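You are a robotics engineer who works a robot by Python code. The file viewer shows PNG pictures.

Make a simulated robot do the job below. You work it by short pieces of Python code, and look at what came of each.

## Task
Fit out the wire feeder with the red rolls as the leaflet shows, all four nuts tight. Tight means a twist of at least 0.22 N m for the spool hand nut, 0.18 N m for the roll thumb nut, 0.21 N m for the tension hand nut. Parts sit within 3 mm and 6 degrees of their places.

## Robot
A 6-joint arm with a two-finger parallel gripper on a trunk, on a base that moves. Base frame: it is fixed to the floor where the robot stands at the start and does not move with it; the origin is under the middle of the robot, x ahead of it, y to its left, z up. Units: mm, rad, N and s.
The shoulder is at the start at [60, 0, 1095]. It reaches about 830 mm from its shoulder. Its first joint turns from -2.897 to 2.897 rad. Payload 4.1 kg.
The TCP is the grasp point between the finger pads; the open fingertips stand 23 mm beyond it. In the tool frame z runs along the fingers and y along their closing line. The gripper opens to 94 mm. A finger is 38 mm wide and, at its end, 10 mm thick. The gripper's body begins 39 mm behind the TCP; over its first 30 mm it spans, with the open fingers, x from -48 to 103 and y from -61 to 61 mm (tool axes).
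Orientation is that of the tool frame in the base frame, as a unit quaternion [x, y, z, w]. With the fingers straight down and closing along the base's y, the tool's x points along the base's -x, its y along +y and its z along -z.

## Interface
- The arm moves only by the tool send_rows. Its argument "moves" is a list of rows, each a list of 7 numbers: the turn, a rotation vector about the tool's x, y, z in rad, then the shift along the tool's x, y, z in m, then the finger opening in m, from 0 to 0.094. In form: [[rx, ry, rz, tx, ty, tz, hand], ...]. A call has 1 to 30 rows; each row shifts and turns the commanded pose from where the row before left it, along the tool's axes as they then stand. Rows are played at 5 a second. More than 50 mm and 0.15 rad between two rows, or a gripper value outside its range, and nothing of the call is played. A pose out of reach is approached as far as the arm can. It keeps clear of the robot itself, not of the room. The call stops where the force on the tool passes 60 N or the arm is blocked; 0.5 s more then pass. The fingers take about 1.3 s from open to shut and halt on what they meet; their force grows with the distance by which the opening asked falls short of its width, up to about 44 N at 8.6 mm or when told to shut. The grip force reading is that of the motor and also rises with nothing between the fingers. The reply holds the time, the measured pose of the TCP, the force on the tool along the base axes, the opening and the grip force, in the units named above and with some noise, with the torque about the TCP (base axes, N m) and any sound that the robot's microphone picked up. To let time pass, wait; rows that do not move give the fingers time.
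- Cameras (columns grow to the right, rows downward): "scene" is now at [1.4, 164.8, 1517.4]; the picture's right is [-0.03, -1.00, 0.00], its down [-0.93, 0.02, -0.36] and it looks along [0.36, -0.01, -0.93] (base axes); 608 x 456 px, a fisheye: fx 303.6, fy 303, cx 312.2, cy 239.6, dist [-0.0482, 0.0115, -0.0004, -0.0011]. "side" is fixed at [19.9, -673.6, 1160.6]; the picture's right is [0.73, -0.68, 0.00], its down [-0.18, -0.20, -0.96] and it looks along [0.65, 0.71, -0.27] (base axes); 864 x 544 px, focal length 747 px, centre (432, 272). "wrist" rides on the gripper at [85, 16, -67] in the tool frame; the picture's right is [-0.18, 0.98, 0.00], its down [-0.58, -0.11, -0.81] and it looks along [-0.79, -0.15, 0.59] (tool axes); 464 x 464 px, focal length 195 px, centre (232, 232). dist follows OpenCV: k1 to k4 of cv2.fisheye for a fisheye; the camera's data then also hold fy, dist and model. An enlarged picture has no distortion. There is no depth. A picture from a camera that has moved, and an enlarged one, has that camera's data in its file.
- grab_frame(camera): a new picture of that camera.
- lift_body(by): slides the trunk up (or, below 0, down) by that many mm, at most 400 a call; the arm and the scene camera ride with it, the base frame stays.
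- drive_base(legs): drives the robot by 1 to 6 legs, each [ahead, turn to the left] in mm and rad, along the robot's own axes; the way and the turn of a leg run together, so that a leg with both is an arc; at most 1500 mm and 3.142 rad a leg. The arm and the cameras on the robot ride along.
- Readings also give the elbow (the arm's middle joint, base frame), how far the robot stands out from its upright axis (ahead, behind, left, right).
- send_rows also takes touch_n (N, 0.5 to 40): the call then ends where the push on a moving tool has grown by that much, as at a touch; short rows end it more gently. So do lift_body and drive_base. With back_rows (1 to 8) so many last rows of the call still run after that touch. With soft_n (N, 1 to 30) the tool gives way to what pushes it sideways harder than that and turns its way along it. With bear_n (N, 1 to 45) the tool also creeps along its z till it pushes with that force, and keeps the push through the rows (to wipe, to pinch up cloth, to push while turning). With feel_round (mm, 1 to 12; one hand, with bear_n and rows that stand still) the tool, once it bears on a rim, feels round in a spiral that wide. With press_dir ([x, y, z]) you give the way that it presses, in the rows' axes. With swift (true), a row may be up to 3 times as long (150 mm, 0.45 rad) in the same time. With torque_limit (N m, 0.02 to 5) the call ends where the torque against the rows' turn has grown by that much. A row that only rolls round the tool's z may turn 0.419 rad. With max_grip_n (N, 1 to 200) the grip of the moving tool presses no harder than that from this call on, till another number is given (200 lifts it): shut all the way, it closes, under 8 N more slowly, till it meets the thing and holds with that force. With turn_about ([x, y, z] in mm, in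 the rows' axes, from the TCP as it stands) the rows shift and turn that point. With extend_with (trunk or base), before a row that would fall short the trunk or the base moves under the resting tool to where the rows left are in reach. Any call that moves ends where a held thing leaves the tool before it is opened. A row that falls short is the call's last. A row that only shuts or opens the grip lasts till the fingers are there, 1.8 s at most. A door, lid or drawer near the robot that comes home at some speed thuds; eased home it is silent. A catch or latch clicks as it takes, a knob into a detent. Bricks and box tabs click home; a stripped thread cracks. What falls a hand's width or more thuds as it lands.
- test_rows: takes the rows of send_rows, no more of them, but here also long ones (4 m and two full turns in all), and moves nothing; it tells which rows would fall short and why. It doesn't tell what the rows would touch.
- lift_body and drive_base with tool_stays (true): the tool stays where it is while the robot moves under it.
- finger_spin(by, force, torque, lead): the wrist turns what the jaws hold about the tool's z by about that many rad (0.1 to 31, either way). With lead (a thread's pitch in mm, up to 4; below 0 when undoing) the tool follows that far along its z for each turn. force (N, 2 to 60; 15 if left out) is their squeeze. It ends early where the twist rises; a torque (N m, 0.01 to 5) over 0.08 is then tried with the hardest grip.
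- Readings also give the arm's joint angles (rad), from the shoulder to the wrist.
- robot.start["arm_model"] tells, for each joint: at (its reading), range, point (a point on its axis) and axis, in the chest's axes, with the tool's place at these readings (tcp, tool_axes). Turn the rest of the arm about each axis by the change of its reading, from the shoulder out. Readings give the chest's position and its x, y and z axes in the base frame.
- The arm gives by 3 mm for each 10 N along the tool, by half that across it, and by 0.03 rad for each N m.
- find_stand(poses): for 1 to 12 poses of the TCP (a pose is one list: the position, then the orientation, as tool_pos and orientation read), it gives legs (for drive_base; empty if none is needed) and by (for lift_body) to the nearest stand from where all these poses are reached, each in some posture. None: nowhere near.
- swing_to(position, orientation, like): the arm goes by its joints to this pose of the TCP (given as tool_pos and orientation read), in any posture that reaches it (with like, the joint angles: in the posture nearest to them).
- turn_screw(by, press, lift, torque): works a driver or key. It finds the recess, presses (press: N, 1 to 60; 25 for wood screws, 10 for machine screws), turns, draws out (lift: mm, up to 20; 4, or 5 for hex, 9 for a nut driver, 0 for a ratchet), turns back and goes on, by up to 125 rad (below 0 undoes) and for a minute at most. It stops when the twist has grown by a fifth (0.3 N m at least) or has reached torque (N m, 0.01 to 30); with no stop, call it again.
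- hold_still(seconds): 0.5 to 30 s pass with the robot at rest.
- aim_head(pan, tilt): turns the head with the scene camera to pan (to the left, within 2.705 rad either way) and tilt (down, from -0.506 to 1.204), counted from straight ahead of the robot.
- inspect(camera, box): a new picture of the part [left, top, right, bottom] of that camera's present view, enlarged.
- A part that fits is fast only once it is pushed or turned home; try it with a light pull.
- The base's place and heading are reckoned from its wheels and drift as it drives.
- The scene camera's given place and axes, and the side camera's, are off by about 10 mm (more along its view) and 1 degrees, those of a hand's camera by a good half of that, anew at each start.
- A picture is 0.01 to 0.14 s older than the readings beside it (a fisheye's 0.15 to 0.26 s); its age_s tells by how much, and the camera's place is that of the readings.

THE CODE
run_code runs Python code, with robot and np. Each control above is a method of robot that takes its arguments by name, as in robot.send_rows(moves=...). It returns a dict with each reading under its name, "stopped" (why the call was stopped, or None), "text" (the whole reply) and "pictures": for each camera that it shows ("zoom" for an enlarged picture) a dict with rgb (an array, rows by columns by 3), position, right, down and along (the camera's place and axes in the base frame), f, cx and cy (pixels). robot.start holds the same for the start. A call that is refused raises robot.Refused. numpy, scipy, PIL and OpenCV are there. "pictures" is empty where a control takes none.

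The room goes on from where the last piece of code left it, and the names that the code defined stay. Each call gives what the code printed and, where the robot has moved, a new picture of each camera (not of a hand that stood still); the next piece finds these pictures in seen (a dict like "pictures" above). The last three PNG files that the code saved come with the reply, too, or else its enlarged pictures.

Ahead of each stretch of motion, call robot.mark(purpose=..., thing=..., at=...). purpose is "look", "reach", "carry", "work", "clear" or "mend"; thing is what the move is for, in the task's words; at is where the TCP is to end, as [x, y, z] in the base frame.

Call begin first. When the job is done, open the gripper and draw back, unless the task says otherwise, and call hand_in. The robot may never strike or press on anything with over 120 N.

Request:
begin()

```text
The code runs in /workdir/runs/start0.
time: 0.0
tool_pos: [267.6, -309.1, 1102.5]
orientation: [-0.001, 1.0, 0.0, 0.0]
wrist_force: [-0.3, -0.1, 0.4]
ft_torque: [0.0, 0.02, 0.01]
opening: 93.8
grip_force: 0.0
joint angles: [0.977, 0.066, 0.0, 1.988, 0.0, 1.087, -0.977]
elbow: [93.4, -52.1, 1403.9]
trunk travel left (down, up): [-525.0, 65.0]
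robot x, y, heading: [-1.3, -1.9, -0.001]
stands out: [320.0, 255.0, 276.0, 370.0]
chest position: [0.7, 1.6, 1094.9]
chest axes: [[1.0, 0.0, 0.0], [0.0, 1.0, 0.0], [0.0, 0.0, 1.0]]
head pan, tilt: [-0.024, 1.201]
at 0 s; pictures: scene, wrist, side
```

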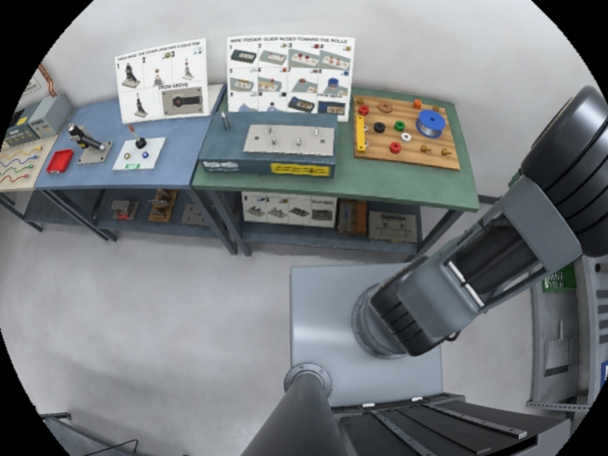

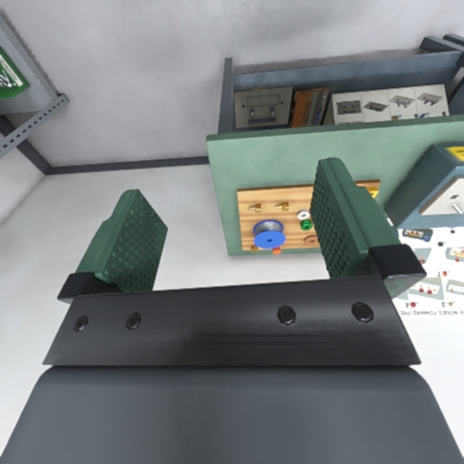

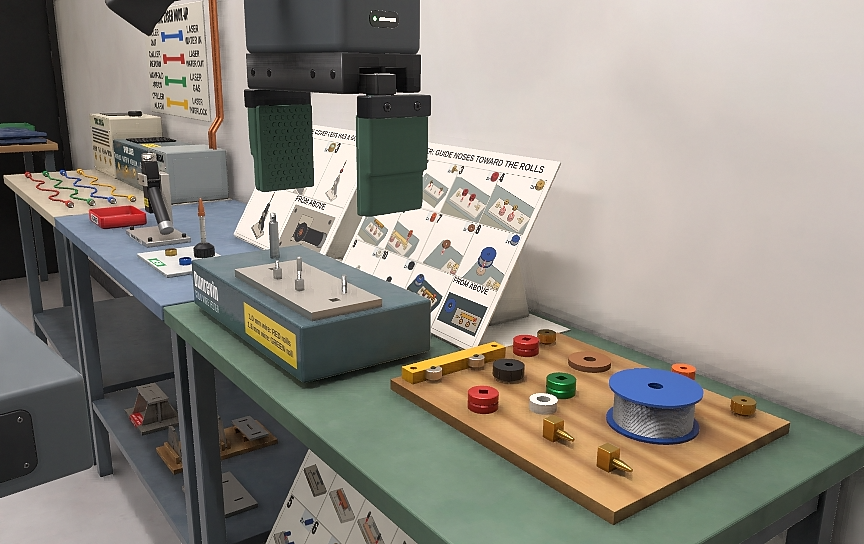

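```python
from PIL import Image
print(robot.start.keys())
print(robot.start['arm_model'])
def save(p,name):
    Image.fromarray(np.asarray(p['rgb']).astype(np.uint8)).save(name)
r=robot.inspect(camera='scene',box=[222,30,360,128]); print(r['text']); print({k:v for k,v in r['pictures']['zoom'].items() if k!='rgb'}, r['pictures']['zoom']['rgb'].shape)
save(r['pictures']['zoom'],'a.png')
r=robot.inspect(camera='scene',box=[345,85,470,180]); save(r['pictures']['zoom'],'b.png')
r=robot.inspect(camera='side',box=[340,140,570,350]); save(r['pictures']['zoom'],'c.png')
```

```text
dict_keys(['stopped', 'text', 'time', 'tool_pos', 'orientation', 'wrist_force', 'ft_torque', 'opening', 'grip_force', 'joint angles', 'elbow', 'trunk travel left (down, up)', 'robot x, y, heading', 'stands out', 'chest position', 'chest axes', 'head pan, tilt', 'pictures', 'arm_model'])
{'at': [0.97773, 0.06685, 0.0, 1.98741, 0.0, 1.08734, -0.97756], 'range': [[-2.86234, 2.86234], [-1.46608, 2.05949], [0.0, 0.0], [0.03491, 2.56563], [-2.86234, 2.86234], [-2.00713, 2.00713], [-3.00197, 3.00197]], 'point': [[60.0, 0.0, -160.8], [60.0, 0.0, 0.1], [63.5, -5.2, 93.5], [91.9, -47.3, 309.1], [154.7, -140.4, 291.1], [268.0, -308.5, 184.6], [268.0, -308.5, 114.6]], 'axis': [[0.0, 0.0, -1.0], [0.8292, 0.559, 0.0], [0.0, 0.0, 0.0], [0.8292, 0.559, 0.0], [0.4949, -0.7342, -0.4648], [0.8292, 0.559, -0.0001], [-0.0001, 0.0, -1.0]], 'slides': [False, False, False, False, False, False, False], 'tcp': [268.0, -308.5, 7.6], 'tool_axes': [[-1.0, 0.0, 0.0001], [0.0, 1.0, 0.0], [-0.0001, 0.0, -1.0]]}
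3.45 times; it has an f, cx and cy of its own
{'position': array([1.4000e+00, 1.6480e+02, 1.5174e+03]), 'right': array([-0.0251, -0.9997,  0.    ]), 'down': array([-0.9317,  0.0234, -0.3624]), 'along': array([ 0.3623, -0.0091, -0.932 ]), 'f': 1046.0, 'cx': 401.7, 'cy': 975.4, 'age_s': 0.179} (608, 608, 3)
at 0 s; pictures: a.png, b.png, c.png
```

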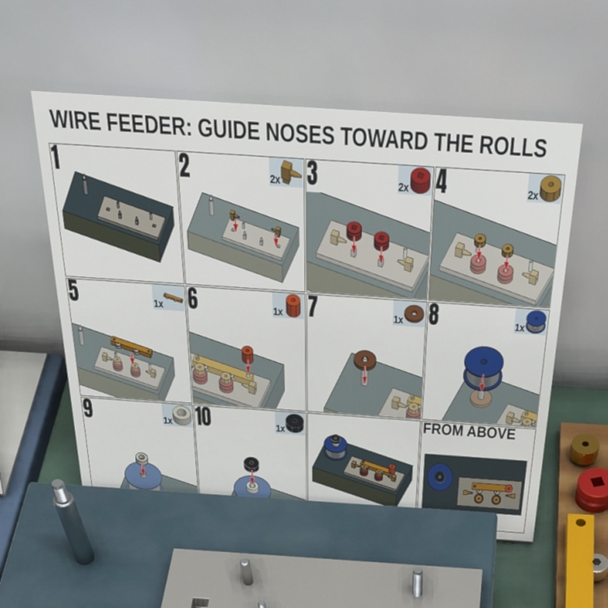

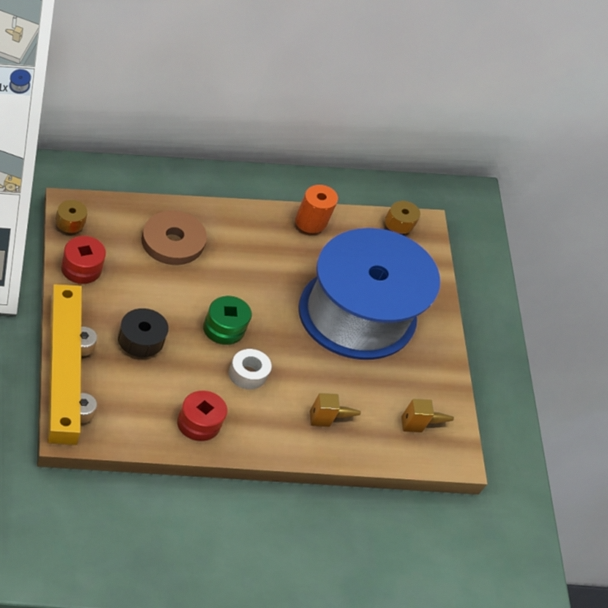

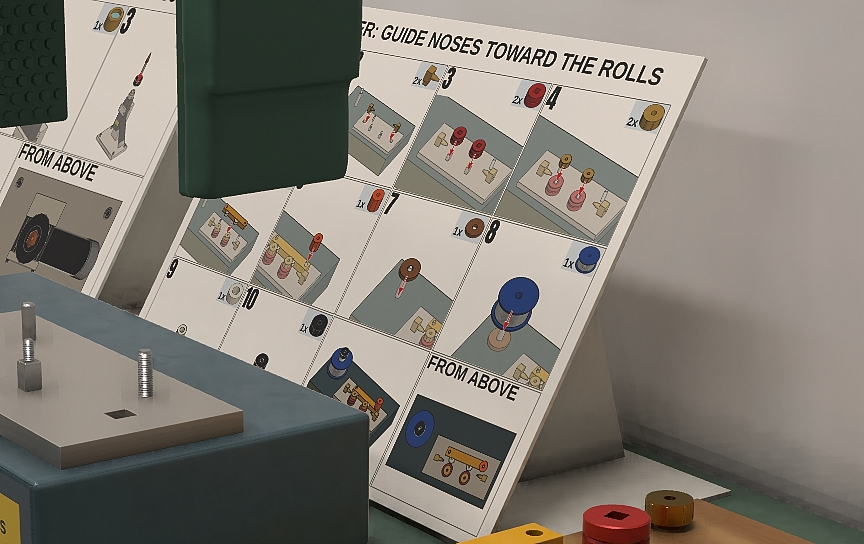

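```python
def zoom(cam,box,name=None):
    r=robot.inspect(camera=cam,box=[int(b) for b in box]); p=r['pictures']['zoom']
    if name: save(p,name)
    return p
zoom('scene',[226,44,296,100],'a.png'); zoom('scene',[286,44,356,100],'b.png'); zoom('scene',[286,76,352,126],'c.png')
```

```text
at 0 s; pictures: a.png, b.png, c.png
```

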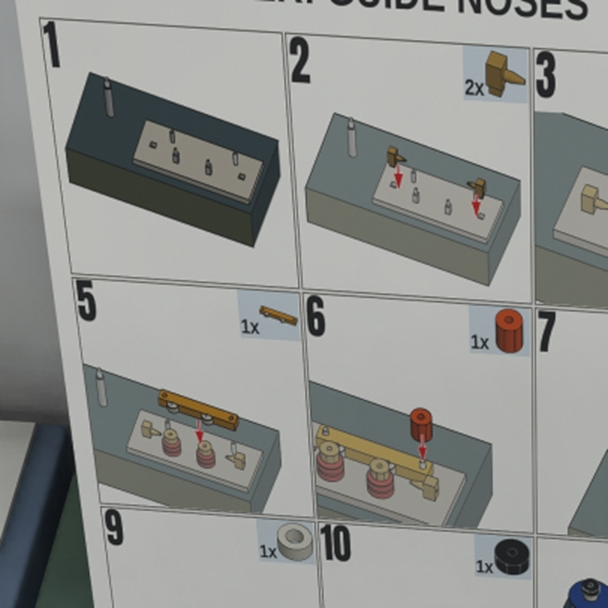

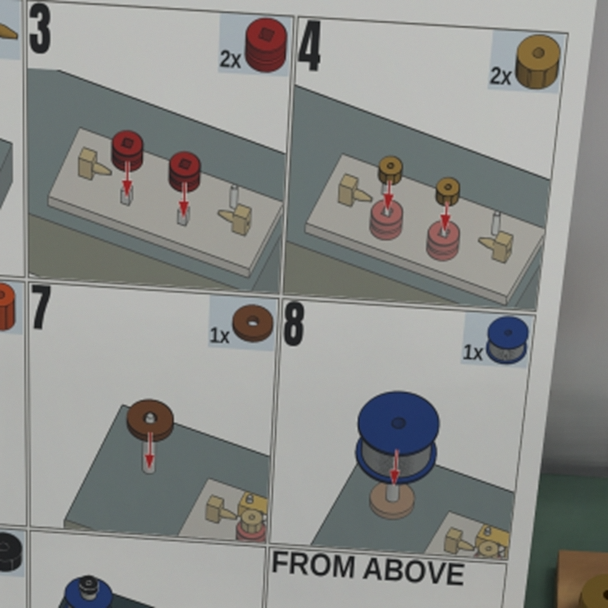

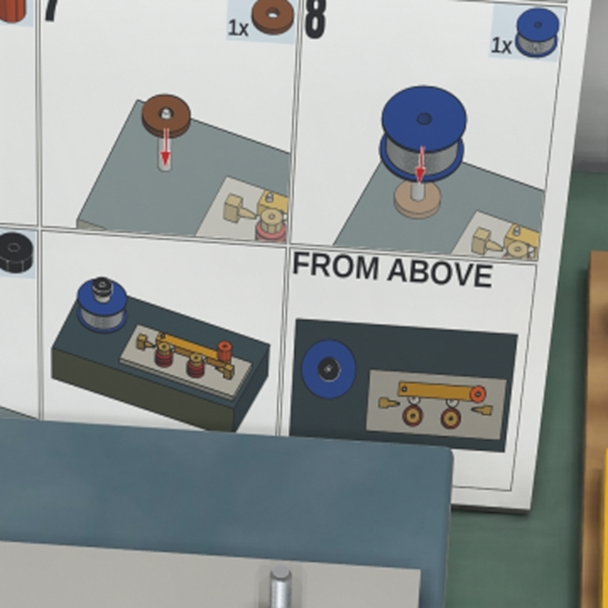

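```python
zoom('side',[432,270,500,340],'a.png'); zoom('side',[225,205,390,330],'b.png'); zoom('scene',[215,105,340,185],'c.png')
```

```text
at 0 s; pictures: a.png, b.png, c.png
```

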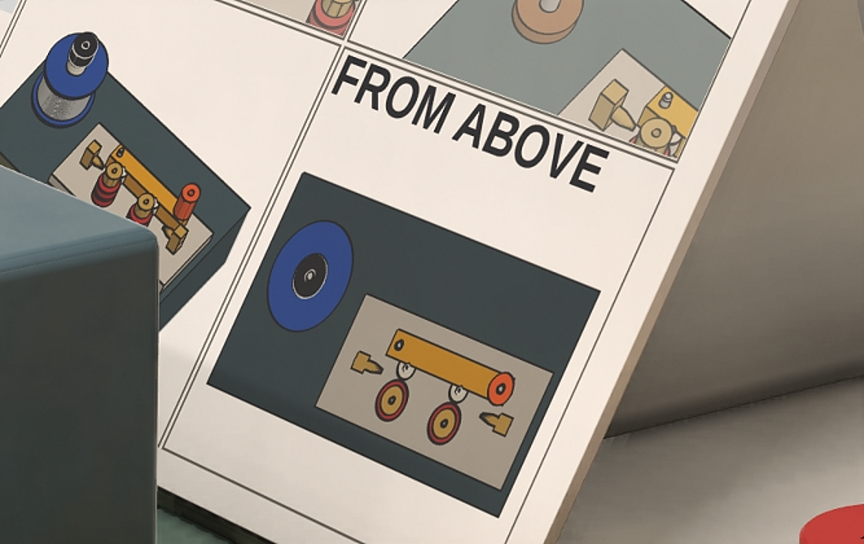

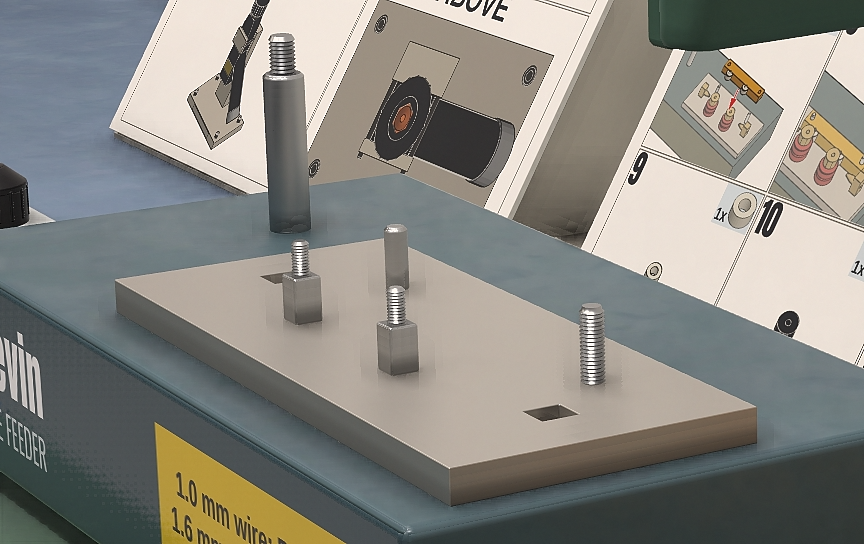

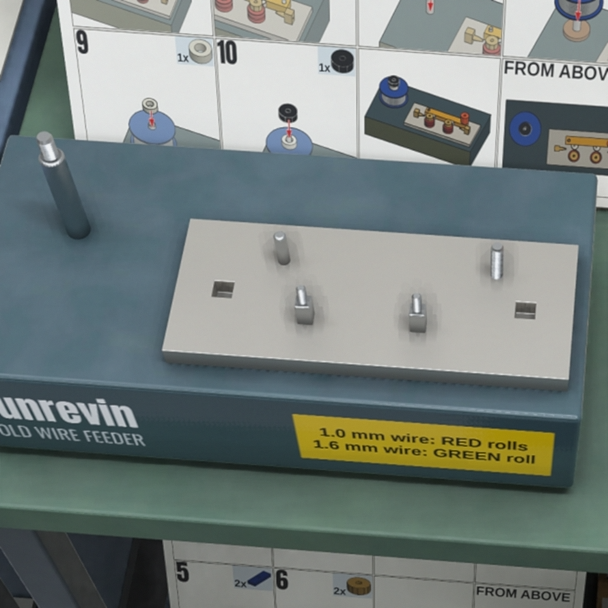

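```python
zoom('side',[385,315,625,465],'a.png'); zoom('side',[520,350,790,520],'b.png'); zoom('side',[392,325,536,415],'c.png')
```

```text
at 0 s; pictures: a.png, b.png, c.png
```

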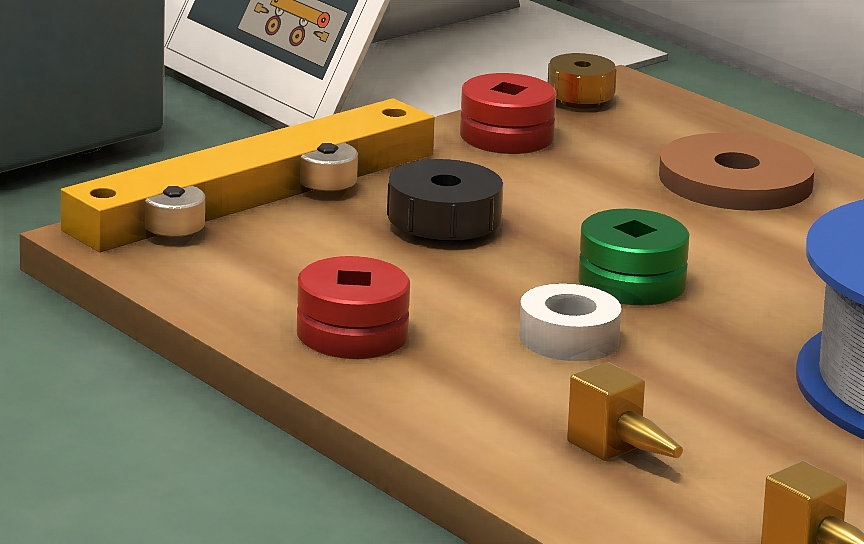

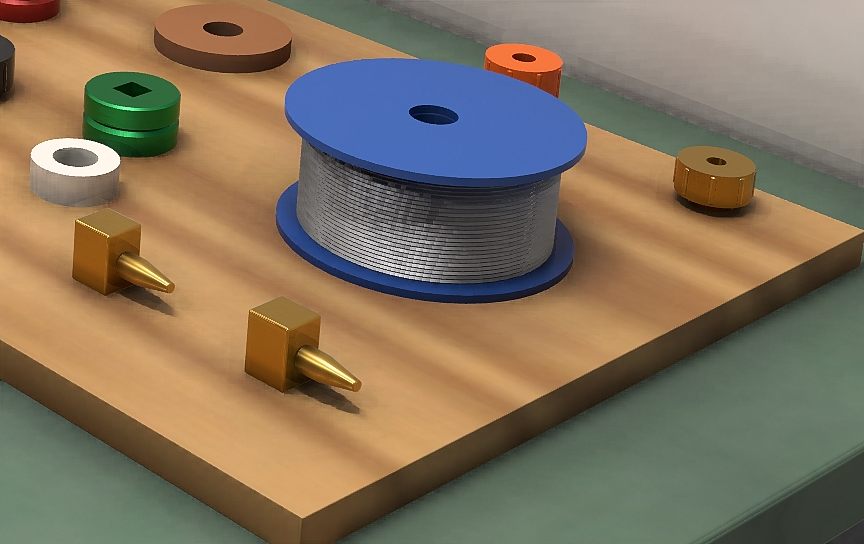

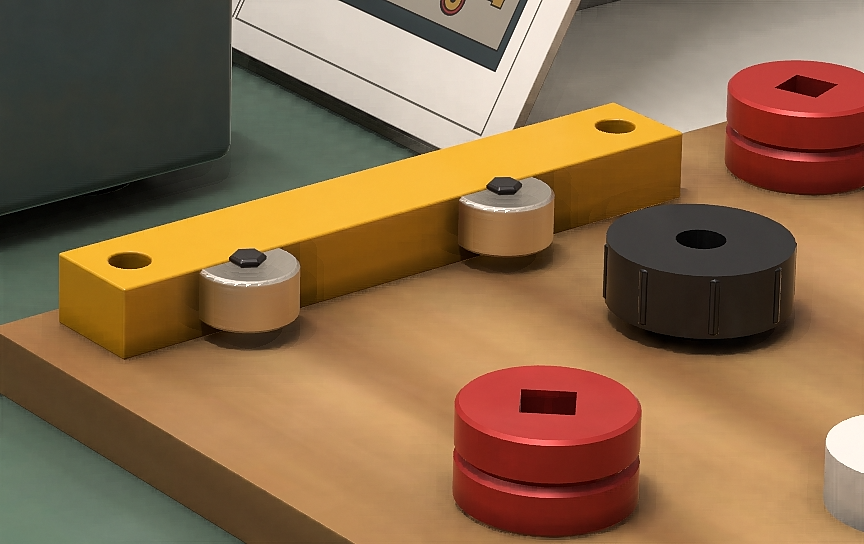

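```python
zoom('side',[530,405,650,485],'a.png'); zoom('side',[415,150,495,210],'b.png'); zoom('scene',[256,44,306,84],'c.png')
```

```text
at 0 s; pictures: a.png, b.png, c.png
```

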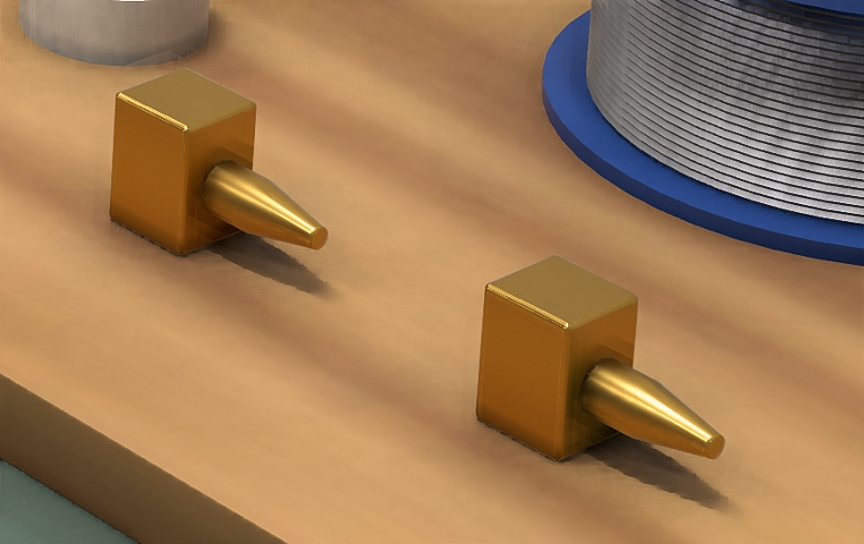

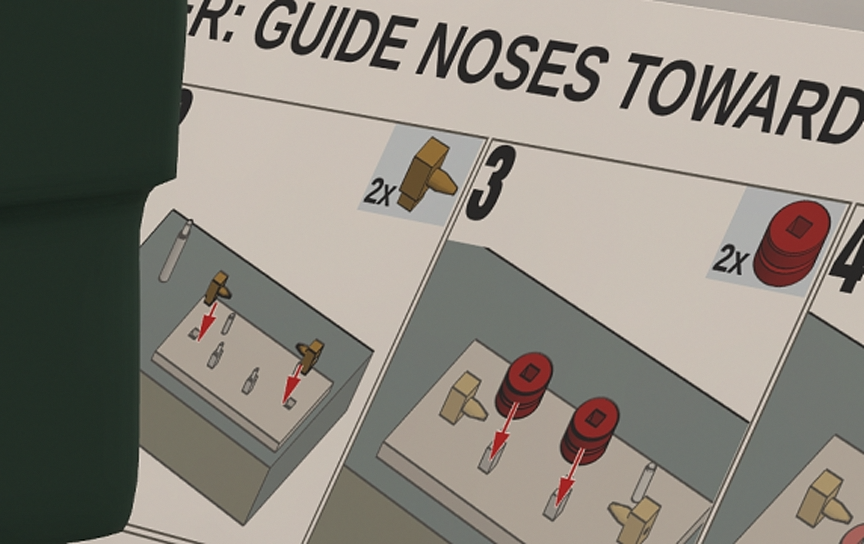

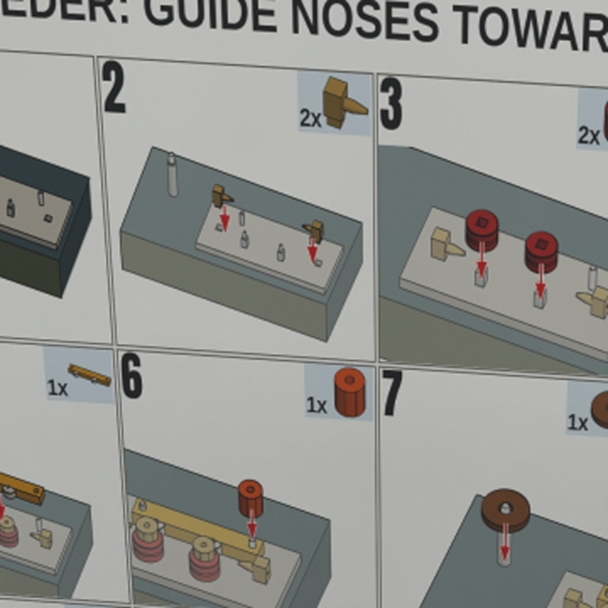

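```python
P={}
def Z(name,cam,box):
    P[name]=zoom(cam,box,name+'.png'); p=P[name]; print(name,p['rgb'].shape,p['f'],p['cx'],p['cy'],p['position'],p['right'],p['down'],p['along']); return p
Z('sc_f1','scene',[215,100,295,180]);Z('sc_f2','scene',[262,105,342,185]); Z('sc_b1','scene',[348,92,428,172])
```

```text
sc_f1 (608, 608, 3) 1866.8 698.3 980.6 [1.4000e+00 1.6480e+02 1.5174e+03] [-0.0251 -0.9997  0.    ] [-0.9317  0.0234 -0.3624] [ 0.3623 -0.0091 -0.932 ]
sc_f2 (608, 608, 3) 2001.3 378.0 973.5 [1.4000e+00 1.6480e+02 1.5174e+03] [-0.0251 -0.9997  0.    ] [-0.9317  0.0234 -0.3624] [ 0.3623 -0.0091 -0.932 ]
sc_b1 (608, 608, 3) 1762.8 -198.7 1011.1 [1.4000e+00 1.6480e+02 1.5174e+03] [-0.0251 -0.9997  0.    ] [-0.9317  0.0234 -0.3624] [ 0.3623 -0.0091 -0.932 ]
at 0 s; pictures: sc_f1.png, sc_f2.png, sc_b1.png
```

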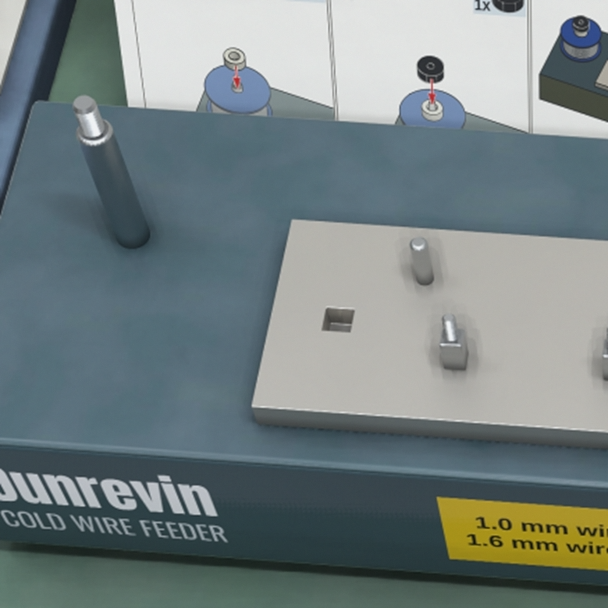

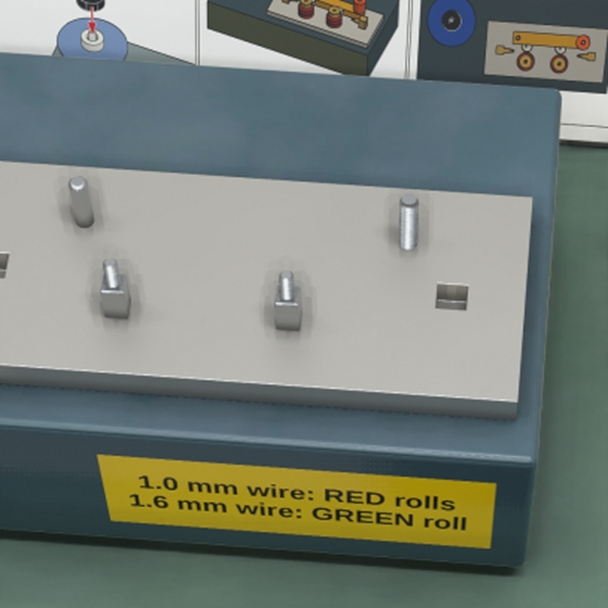

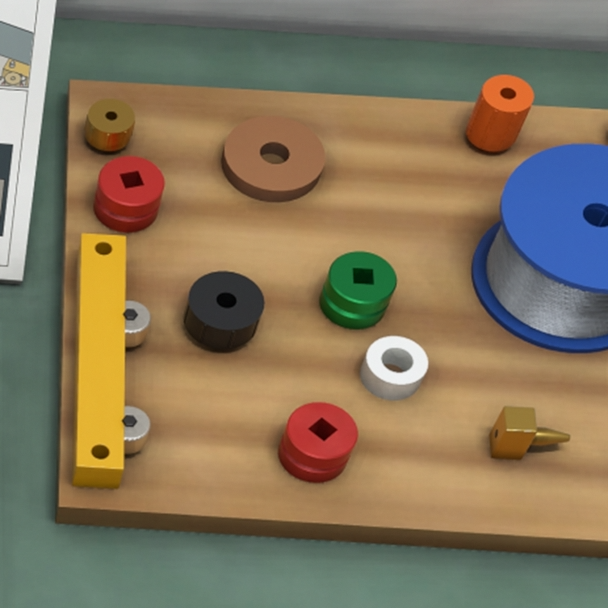

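```python
Z('sc_b2','scene',[388,92,468,172]);Z('si_f1','side',[228,208,372,299]); Z('si_f2','side',[250,240,394,331])
```

```text
sc_b2 (608, 608, 3) 1601.0 -417.9 977.2 [1.4000e+00 1.6480e+02 1.5174e+03] [-0.0251 -0.9997  0.    ] [-0.9317  0.0234 -0.3624] [ 0.3623 -0.0091 -0.932 ]
si_f1 (544, 864, 3) 4467.5 1221.1 382.6 [  19.9 -673.6 1160.6] [ 0.7339 -0.6792  0.    ] [-0.1846 -0.1995 -0.9624] [ 0.6537  0.7063 -0.2718]
si_f2 (544, 864, 3) 4467.5 1089.6 191.3 [  19.9 -673.6 1160.6] [ 0.7339 -0.6792  0.    ] [-0.1846 -0.1995 -0.9624] [ 0.6537  0.7063 -0.2718]
at 0 s; pictures: sc_b2.png, si_f1.png, si_f2.png
```

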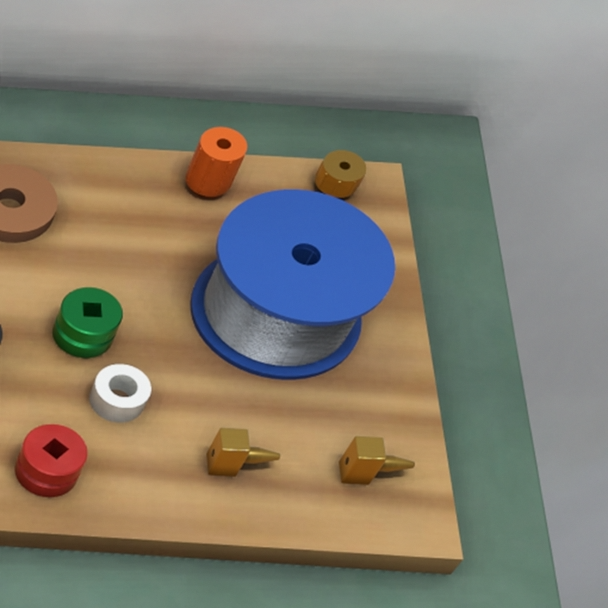

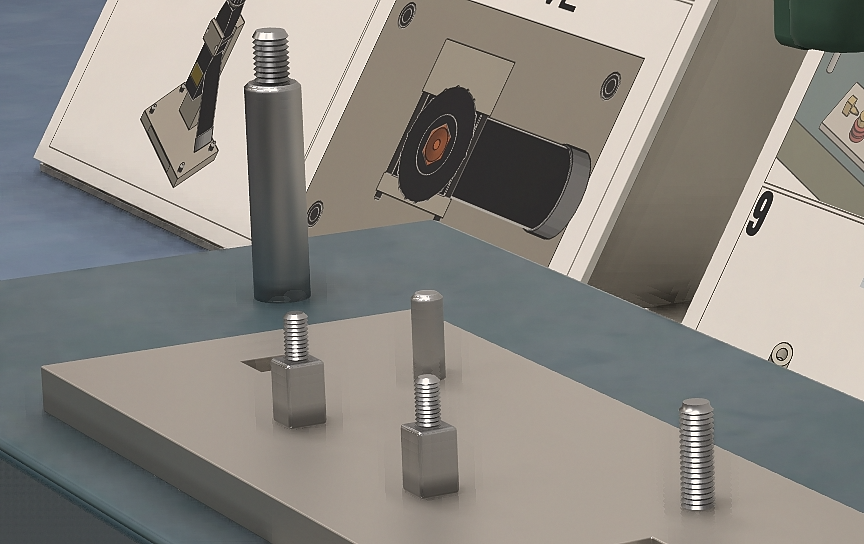

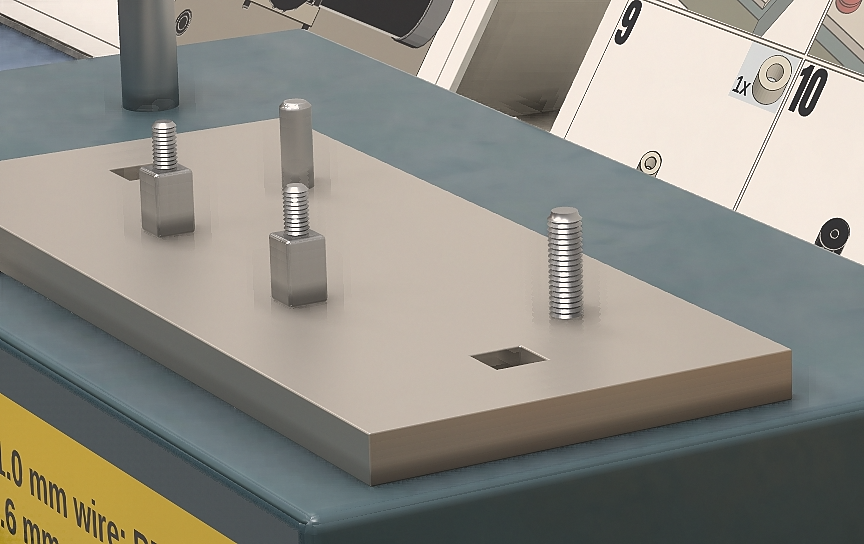

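```python
Z('si_b1','side',[385,330,529,421]);Z('si_b2','side',[490,320,634,411]); Z('si_b3','side',[520,390,664,481])
```

```text
si_b1 (544, 864, 3) 4467.5 282.5 -346.7 [  19.9 -673.6 1160.6] [ 0.7339 -0.6792  0.    ] [-0.1846 -0.1995 -0.9624] [ 0.6537  0.7063 -0.2718]
si_b2 (544, 864, 3) 4467.5 -345.1 -286.9 [  19.9 -673.6 1160.6] [ 0.7339 -0.6792  0.    ] [-0.1846 -0.1995 -0.9624] [ 0.6537  0.7063 -0.2718]
si_b3 (544, 864, 3) 4467.5 -524.5 -705.4 [  19.9 -673.6 1160.6] [ 0.7339 -0.6792  0.    ] [-0.1846 -0.1995 -0.9624] [ 0.6537  0.7063 -0.2718]
at 0 s; pictures: si_b1.png, si_b2.png, si_b3.png
```

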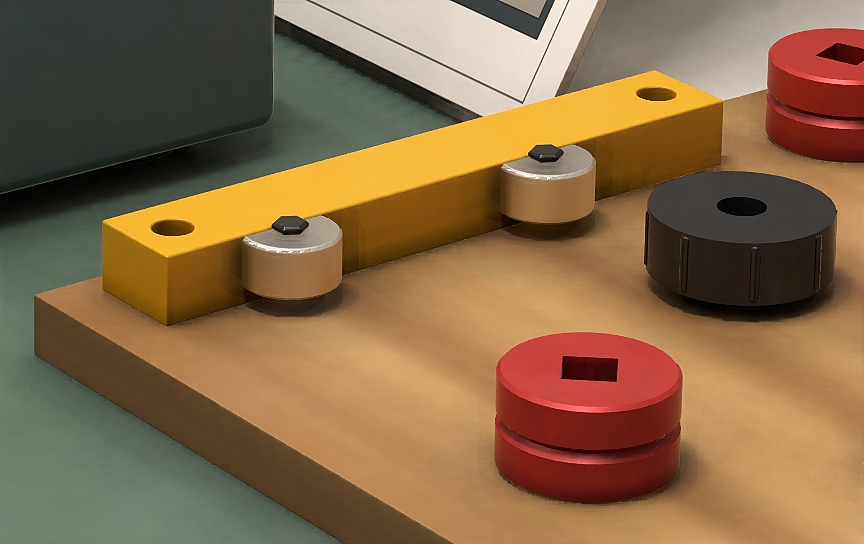

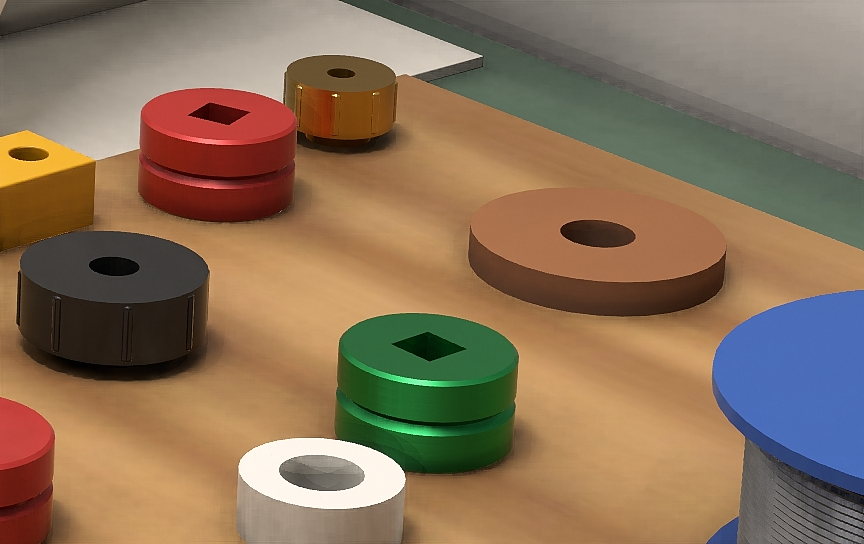

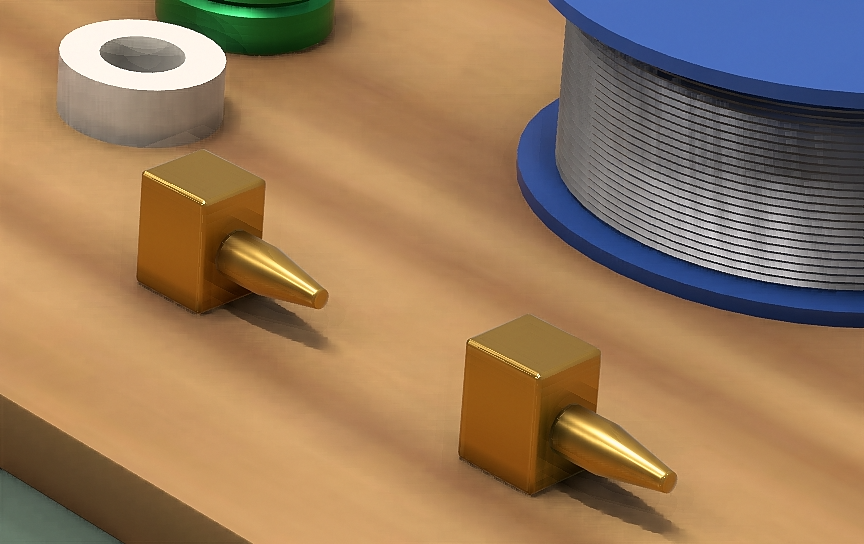

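```python
Z('si_b4','side',[600,350,800,476]);Z('si_g','side',[230,40,450,230]); Z('wr_b','wrist',[225,170,335,280])
print({k:v for k,v in robot.start['pictures']['wrist'].items() if k!='rgb'})
print({k:v for k,v in robot.start['pictures']['scene'].items() if k!='rgb'})
```

```text
si_b4 (544, 864, 3) 3226.5 -725.1 -336.8 [  19.9 -673.6 1160.6] [ 0.7339 -0.6792  0.    ] [-0.1846 -0.1995 -0.9624] [ 0.6537  0.7063 -0.2718]
si_g (544, 864, 3) 2139.7 695.4 664.3 [  19.9 -673.6 1160.6] [ 0.7339 -0.6792  0.    ] [-0.1846 -0.1995 -0.9624] [ 0.6537  0.7063 -0.2718]
wr_b (464, 464, 3) 823.9 29.5 261.5 [ 184.1 -292.6 1170.2] [ 0.1837  0.983  -0.0021] [ 0.582  -0.1071  0.8061] [ 0.7922 -0.1494 -0.5917]
{'position': array([ 184.1, -292.6, 1170.2]), 'right': array([ 0.1837,  0.983 , -0.0021]), 'down': array([ 0.582 , -0.1071,  0.8061]), 'along': array([ 0.7922, -0.1494, -0.5917]), 'f': 195.3, 'cx': 232.0, 'cy': 232.0, 'age_s': 0.099}
{'position': array([1.4000e+00, 1.6480e+02, 1.5174e+03]), 'right': array([-0.0251, -0.9997,  0.    ]), 'down': array([-0.9317,  0.0234, -0.3624]), 'along': array([ 0.3623, -0.0091, -0.932 ]), 'f': 303.6, 'cx': 312.2, 'cy': 239.6, 'fy': 303.0, 'dist': array([-0.0482,  0.0115, -0.0004, -0.0011]), 'model': 'fisheye', 'age_s': 0.179}
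at 0 s; pictures: si_b4.png, si_g.png, wr_b.png
```

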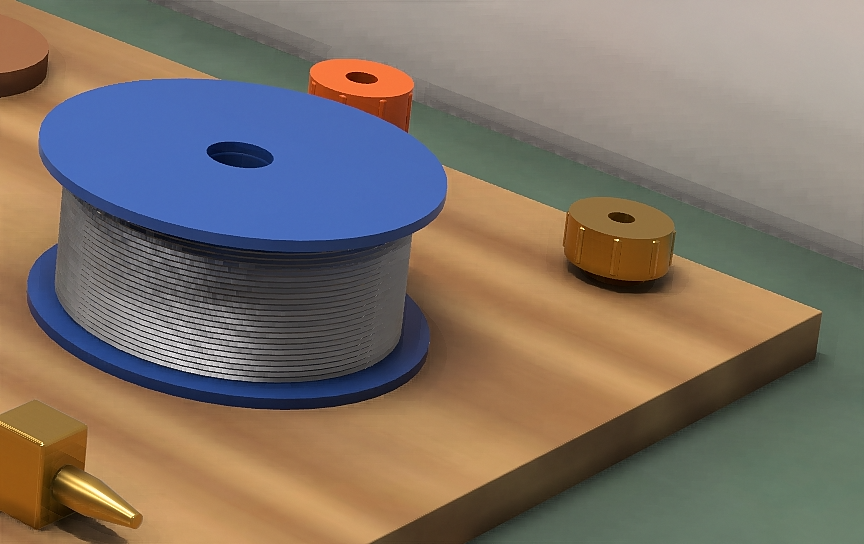

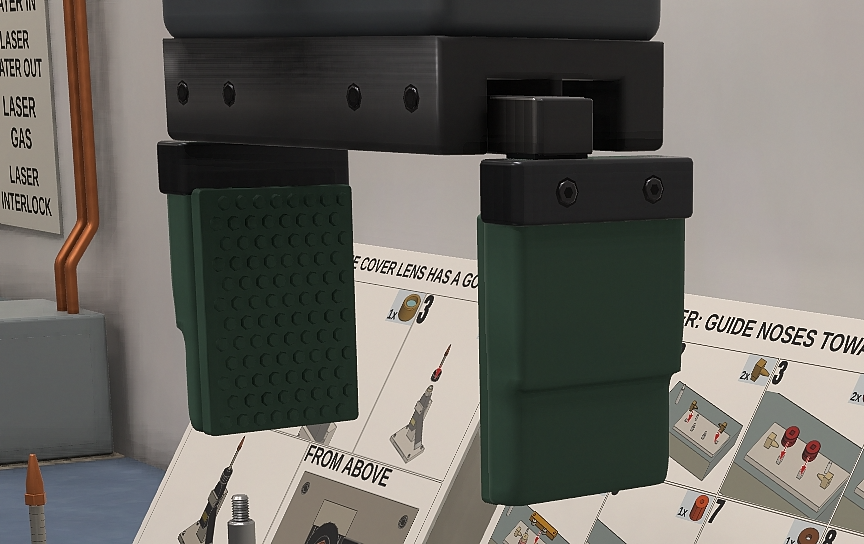

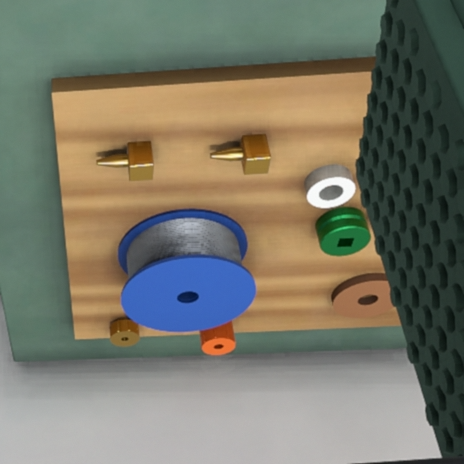

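```python
from scipy.spatial.transform import Rotation as Rot
from scipy.optimize import least_squares
import cv2
np.set_printoptions(precision=2,suppress=True,linewidth=150)
Z('wr_f','wrist',[380,140,464,240])
obs={
 'spin_top':[('sc_f1',84,103),('si_f1',269.5,32)],
 'pin_top':[('sc_f1',418.5,243),('sc_f2',78,183),('si_f1',427,294.5)],
 'sh1_top':[('sc_f1',448.5,319),('sc_f2',110,264),('si_f1',295,314.5)],
 'sh2_top':[('sc_f2',287,276),('si_f1',427,378)],
 'stud_top':[('sc_f2',409,202),('si_f1',696,403)],
 'pl_FL':[('sc_f1',252,406),('si_f1',41.5,366)],
 'pl_BL':[('sc_f1',292,220),('si_f1',411,310)],
 'pl_FR':[('sc_f2',518,402),('si_f2',370,434)],
 'pl_BR':[('sc_f2',532,197),('si_f2',791,350.5)],
 'sock2':[('sc_f2',452,296.5),('si_f2',509.5,358)],
 'arm_h1':[('sc_b1',100.5,451.5),('si_b1',173,228)],
 'arm_h2':[('sc_b1',103.5,248),('si_b1',656,94)],
 'redA':[('sc_b1',322.5,429.5),('si_b1',590,368.5)],
 'redB':[('sc_b1',132.5,179.5),('si_b2',220,113.5)],
 'nutA':[('sc_b1',111.5,116),('si_b2',341,73)],
 'nutB':[('sc_b2',345,166),('si_b4',621,217.5),('wr_b',124.5,339)],
 'orange':[('sc_b1',508,93.5),('sc_b2',223.5,144),('si_b4',361.5,77.5),('wr_b',218.5,346.5)],
 'black':[('sc_b1',226.5,300),('si_b1',742,206.5)],
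 'green':[('sc_b1',363.5,276),('si_b2',430,346),('wr_b',345,242.5)],
 'white':[('sc_b1',397.5,360.5),('si_b2',322,472.5),('wr_b',331,192)],
 'brown':[('sc_b1',274.5,152.5),('si_b2',597.5,233.5),('wr_b',368,300)],
 'spool':[('sc_b2',306,254.5),('si_b4',240,154.5),('wr_b',188,297)],
 'g1':[('sc_b2',235.5,437),('si_b3',204,177),('wr_b',258,164)],
 'g2':[('sc_b2',370,445.5),('si_b3',534,346),('wr_b',140,172)],
 'bd_FL':[('sc_b1',57,507),('si_b1',34,295)],
 'bd_BR':[('sc_b2',402,163),('si_b4',822,313),('wr_b',75,339)],
 'bd_BL':[('sc_b1',70,81),('si_b2',404,75)],
}
def camR(p): return np.array([p['right'],p['down'],p['along']],float).T
def ray(p,u,v):
    d=camR(p)@np.array([(u-p['cx'])/p['f'],(v-p['cy'])/p['f'],1]); return np.array(p['position'],float),d/np.linalg.norm(d)
def tri(rs):
    A=np.zeros((3,3));b=np.zeros(3)
    for o,d in rs:
        M=np.eye(3)-np.outer(d,d);A+=M;b+=M@o
    x=np.linalg.solve(A,b); return x,[np.linalg.norm(np.cross(x-o,d)) for o,d in rs]
X0={}
for k,v in obs.items():
    x,e=tri([ray(P[n],u,w) for n,u,w in v]); X0[k]=x; print(k,x,np.array(e))
```

```text
wr_f (464, 464, 3) 906.3 -612.5 426.9 [ 184.1 -292.6 1170.2] [ 0.18  0.98 -0.  ] [ 0.58 -0.11  0.81] [ 0.79 -0.15 -0.59]
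spin_top [654.38 410.57 911.15] [6.71 6.71]
pin_top [611.71 272.35 867.9 ] [4.4 4.5 8.9]
sh1_top [564.07 257.22 874.31] [4.51 4.44 8.95]
sh2_top [557.7  185.68 875.8 ] [6.54 6.54]
stud_top [597.42 135.34 872.27] [6.84 6.84]
pl_FL [543.47 345.69 848.86] [6.68 6.68]
pl_BL [648.09 334.13 847.25] [6.12 6.12]
pl_FR [514.93  93.6  848.53] [6.32 6.32]
pl_BR [621.18  81.98 846.63] [6.12 6.12]
sock2 [569.   118.21 847.74] [6.26 6.26]
arm_h1 [599.92  -6.06 778.91] [6.1 6.1]
arm_h2 [736.87 -20.19 776.9 ] [6.11 6.11]
redA [ 607.83 -121.01  782.72] [6.12 6.12]
redB [781.74 -39.73 780.53] [6.22 6.22]
nutA [834.4  -33.69 775.61] [6.29 6.29]
nutB [ 826.3  -330.78  779.39] [9.35 4.77 8.65]
orange [ 826.9  -249.89  793.28] [ 6.64  6.76  7.3  10.58]
black [696.68 -82.24 779.56] [6.06 6.06]
green [ 709.86 -154.39  784.91] [8.45 5.82 7.3 ]
white [ 659.44 -167.57  776.76] [8.07 5.74 6.37]
brown [ 812.54 -122.26  772.37] [8.86 6.39 8.97]
spool [ 724.48 -273.91  809.5 ] [8.7  4.95 7.24]
g1 [ 611.86 -220.9   786.03] [6.59 5.   4.89]
g2 [ 605.06 -297.66  785.37] [6.99 3.91 4.26]
bd_FL [578.81  15.83 762.49] [6.41 6.41]
bd_BR [ 846.16 -378.39  762.39] [9.04 4.48 8.87]
bd_BL [881.94 -16.57 758.22] [6.51 6.51]
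at 0 s; pictures: wr_f.png
```

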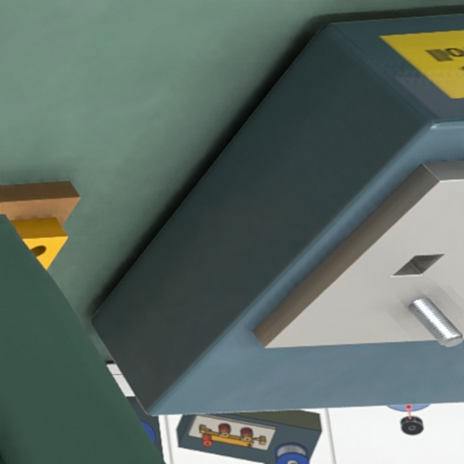

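```python
Z('sc_t','scene',[180,150,490,330]); Z('si_t','side',[120,270,560,544])
qd=[0,1,0,0]
for poses in ([[826,-331,790],[834,-34,790],[654,410,930],[570,290,880]],[[826,-331,790],[834,-34,790],[564,257,890],[569,118,880]],[[834,-34,790],[654,410,930]],[[724,-274,800],[812,-122,790],[654,410,930]]):
    r=robot.find_stand(poses=[p+qd for p in poses]); print(r['text'])
```

```text
sc_t (608, 608, 3) 508.9 248.3 303.0 [   1.4  164.8 1517.4] [-0.03 -1.    0.  ] [-0.93  0.02 -0.36] [ 0.36 -0.01 -0.93]
si_t (544, 864, 3) 1467.5 612.7 9.9 [  19.9 -673.6 1160.6] [ 0.73 -0.68  0.  ] [-0.18 -0.2  -0.96] [ 0.65  0.71 -0.27]
legs: None
by: None
legs: None
by: None
legs: None
by: None
legs: [[150.0, 0.0]]
by: -100.0
at 0 s; pictures: scene, wrist, side, sc_t.png, si_t.png
```

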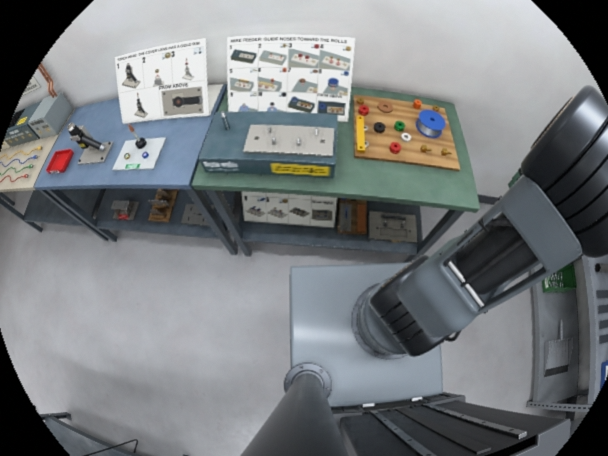

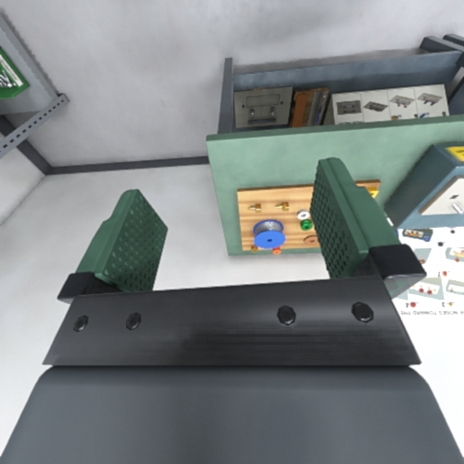

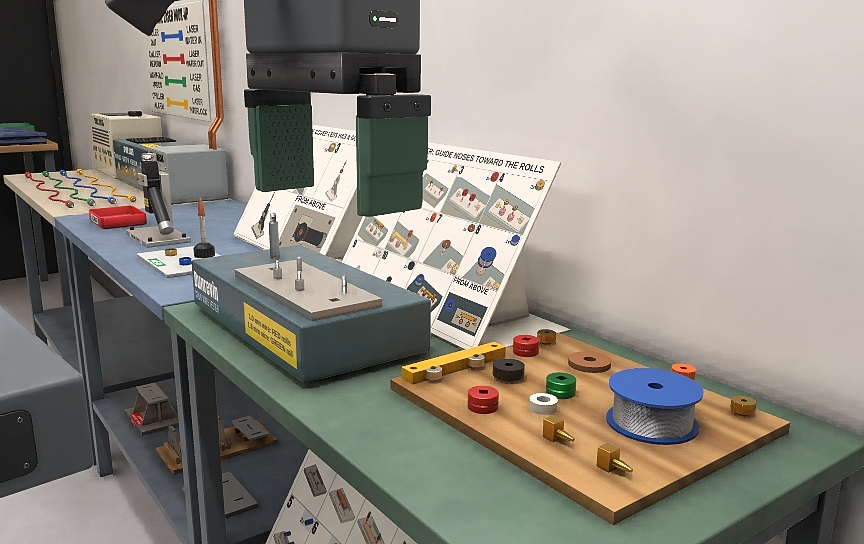

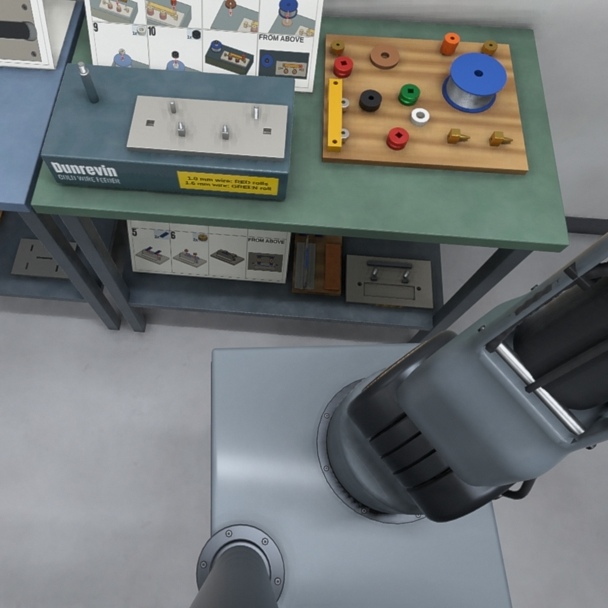

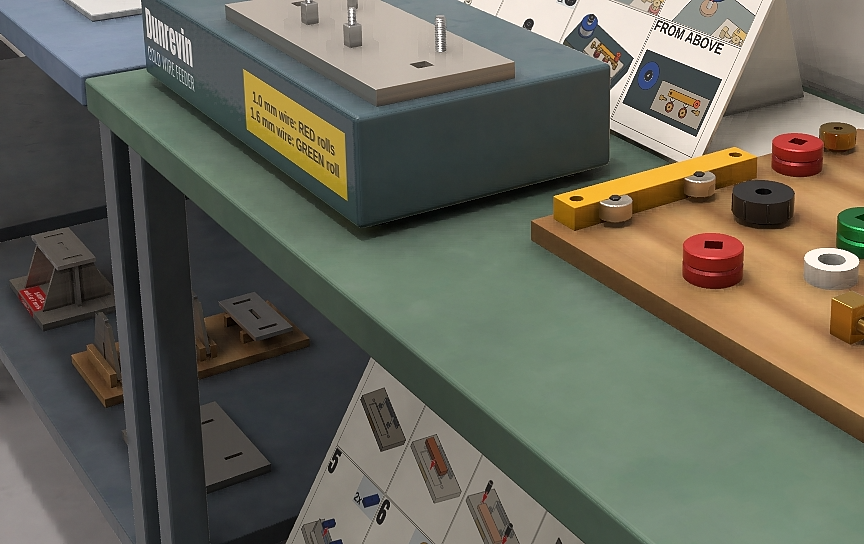

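```python
def onz(p,u,v,z):
    o,d=ray(p,u,v); return o+d*(z-o[2])/d[2]
for uv in [(31,205),(568,246),(532,30)]: print('top',onz(P['sc_t'],*uv,746))
for uv in [(133,332),(145,332),(108,330)]: print('leg foot',onz(P['sc_t'],*uv,0))
for z in (150,200,250): print('shelf',z,onz(P['sc_t'],130,303,z),onz(P['sc_t'],432,324,z))
print(tri([ray(P['sc_t'],31,205),ray(P['si_t'],87,79)]))
for z in (800,850,880,900): print('platform',z,onz(P['sc_t'],212,349,z),onz(P['sc_t'],495,505,z), onz(robot.start['pictures']['side'],82,375,z))
for pp in ([826,-331,790],[834,-34,790],[827,-250,800],[654,410,930],[812,-122,790]):
    print(pp,robot.find_stand(poses=[pp+qd])['text'].replace('\n',' '))
```

```text
top [495.65 534.54 746.  ]
top [ 391.59 -388.82  746.  ]
top [ 888.4 -440.7  746. ]
leg foot [502.97 513.2    0.  ]
leg foot [502.02 475.65   0.  ]
leg foot [511.53 591.92   0.  ]
shelf 150 [541.52 492.41 150.  ] [ 455.96 -368.04  150.  ]
shelf 200 [521.77 480.43 200.  ] [ 439.34 -348.55  200.  ]
shelf 250 [502.02 468.45 250.  ] [ 422.72 -329.07  250.  ]
(array([502.3 , 532.56, 750.54]), [np.float64(8.23346343625475), np.float64(8.233463436254683)])
platform 800 [209.52 212.63 800.  ] [ -11.73 -158.23  800.  ] [273.59 215.23 800.  ]
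platform 850 [195.01 209.3  850.  ] [ -10.82 -135.72  850.  ] [238.41  91.99 850.  ]
platform 880 [186.31 207.3  880.  ] [ -10.27 -122.21  880.  ] [217.3   18.04 880.  ]
platform 900 [180.51 205.96 900.  ] [  -9.9  -113.21  900.  ] [203.23 -31.26 900.  ]
[826, -331, 790] legs: [[0.0, -0.983], [811.2, 0.0], [0.0, 0.983]] by: 0.0
[834, -34, 790] legs: None by: None
[827, -250, 800] legs: [[0.0, -0.909], [855.1, 0.0], [0.0, 0.909]] by: 0.0
[654, 410, 930] legs: [[0.0, 0.785], [212.1, 0.0], [0.0, -0.785]] by: 0.0
[812, -122, 790] legs: [[0.0, -0.464], [167.7, 0.0], [0.0, 0.464]] by: -100.0
at 0 s; pictures: scene, wrist, side
```

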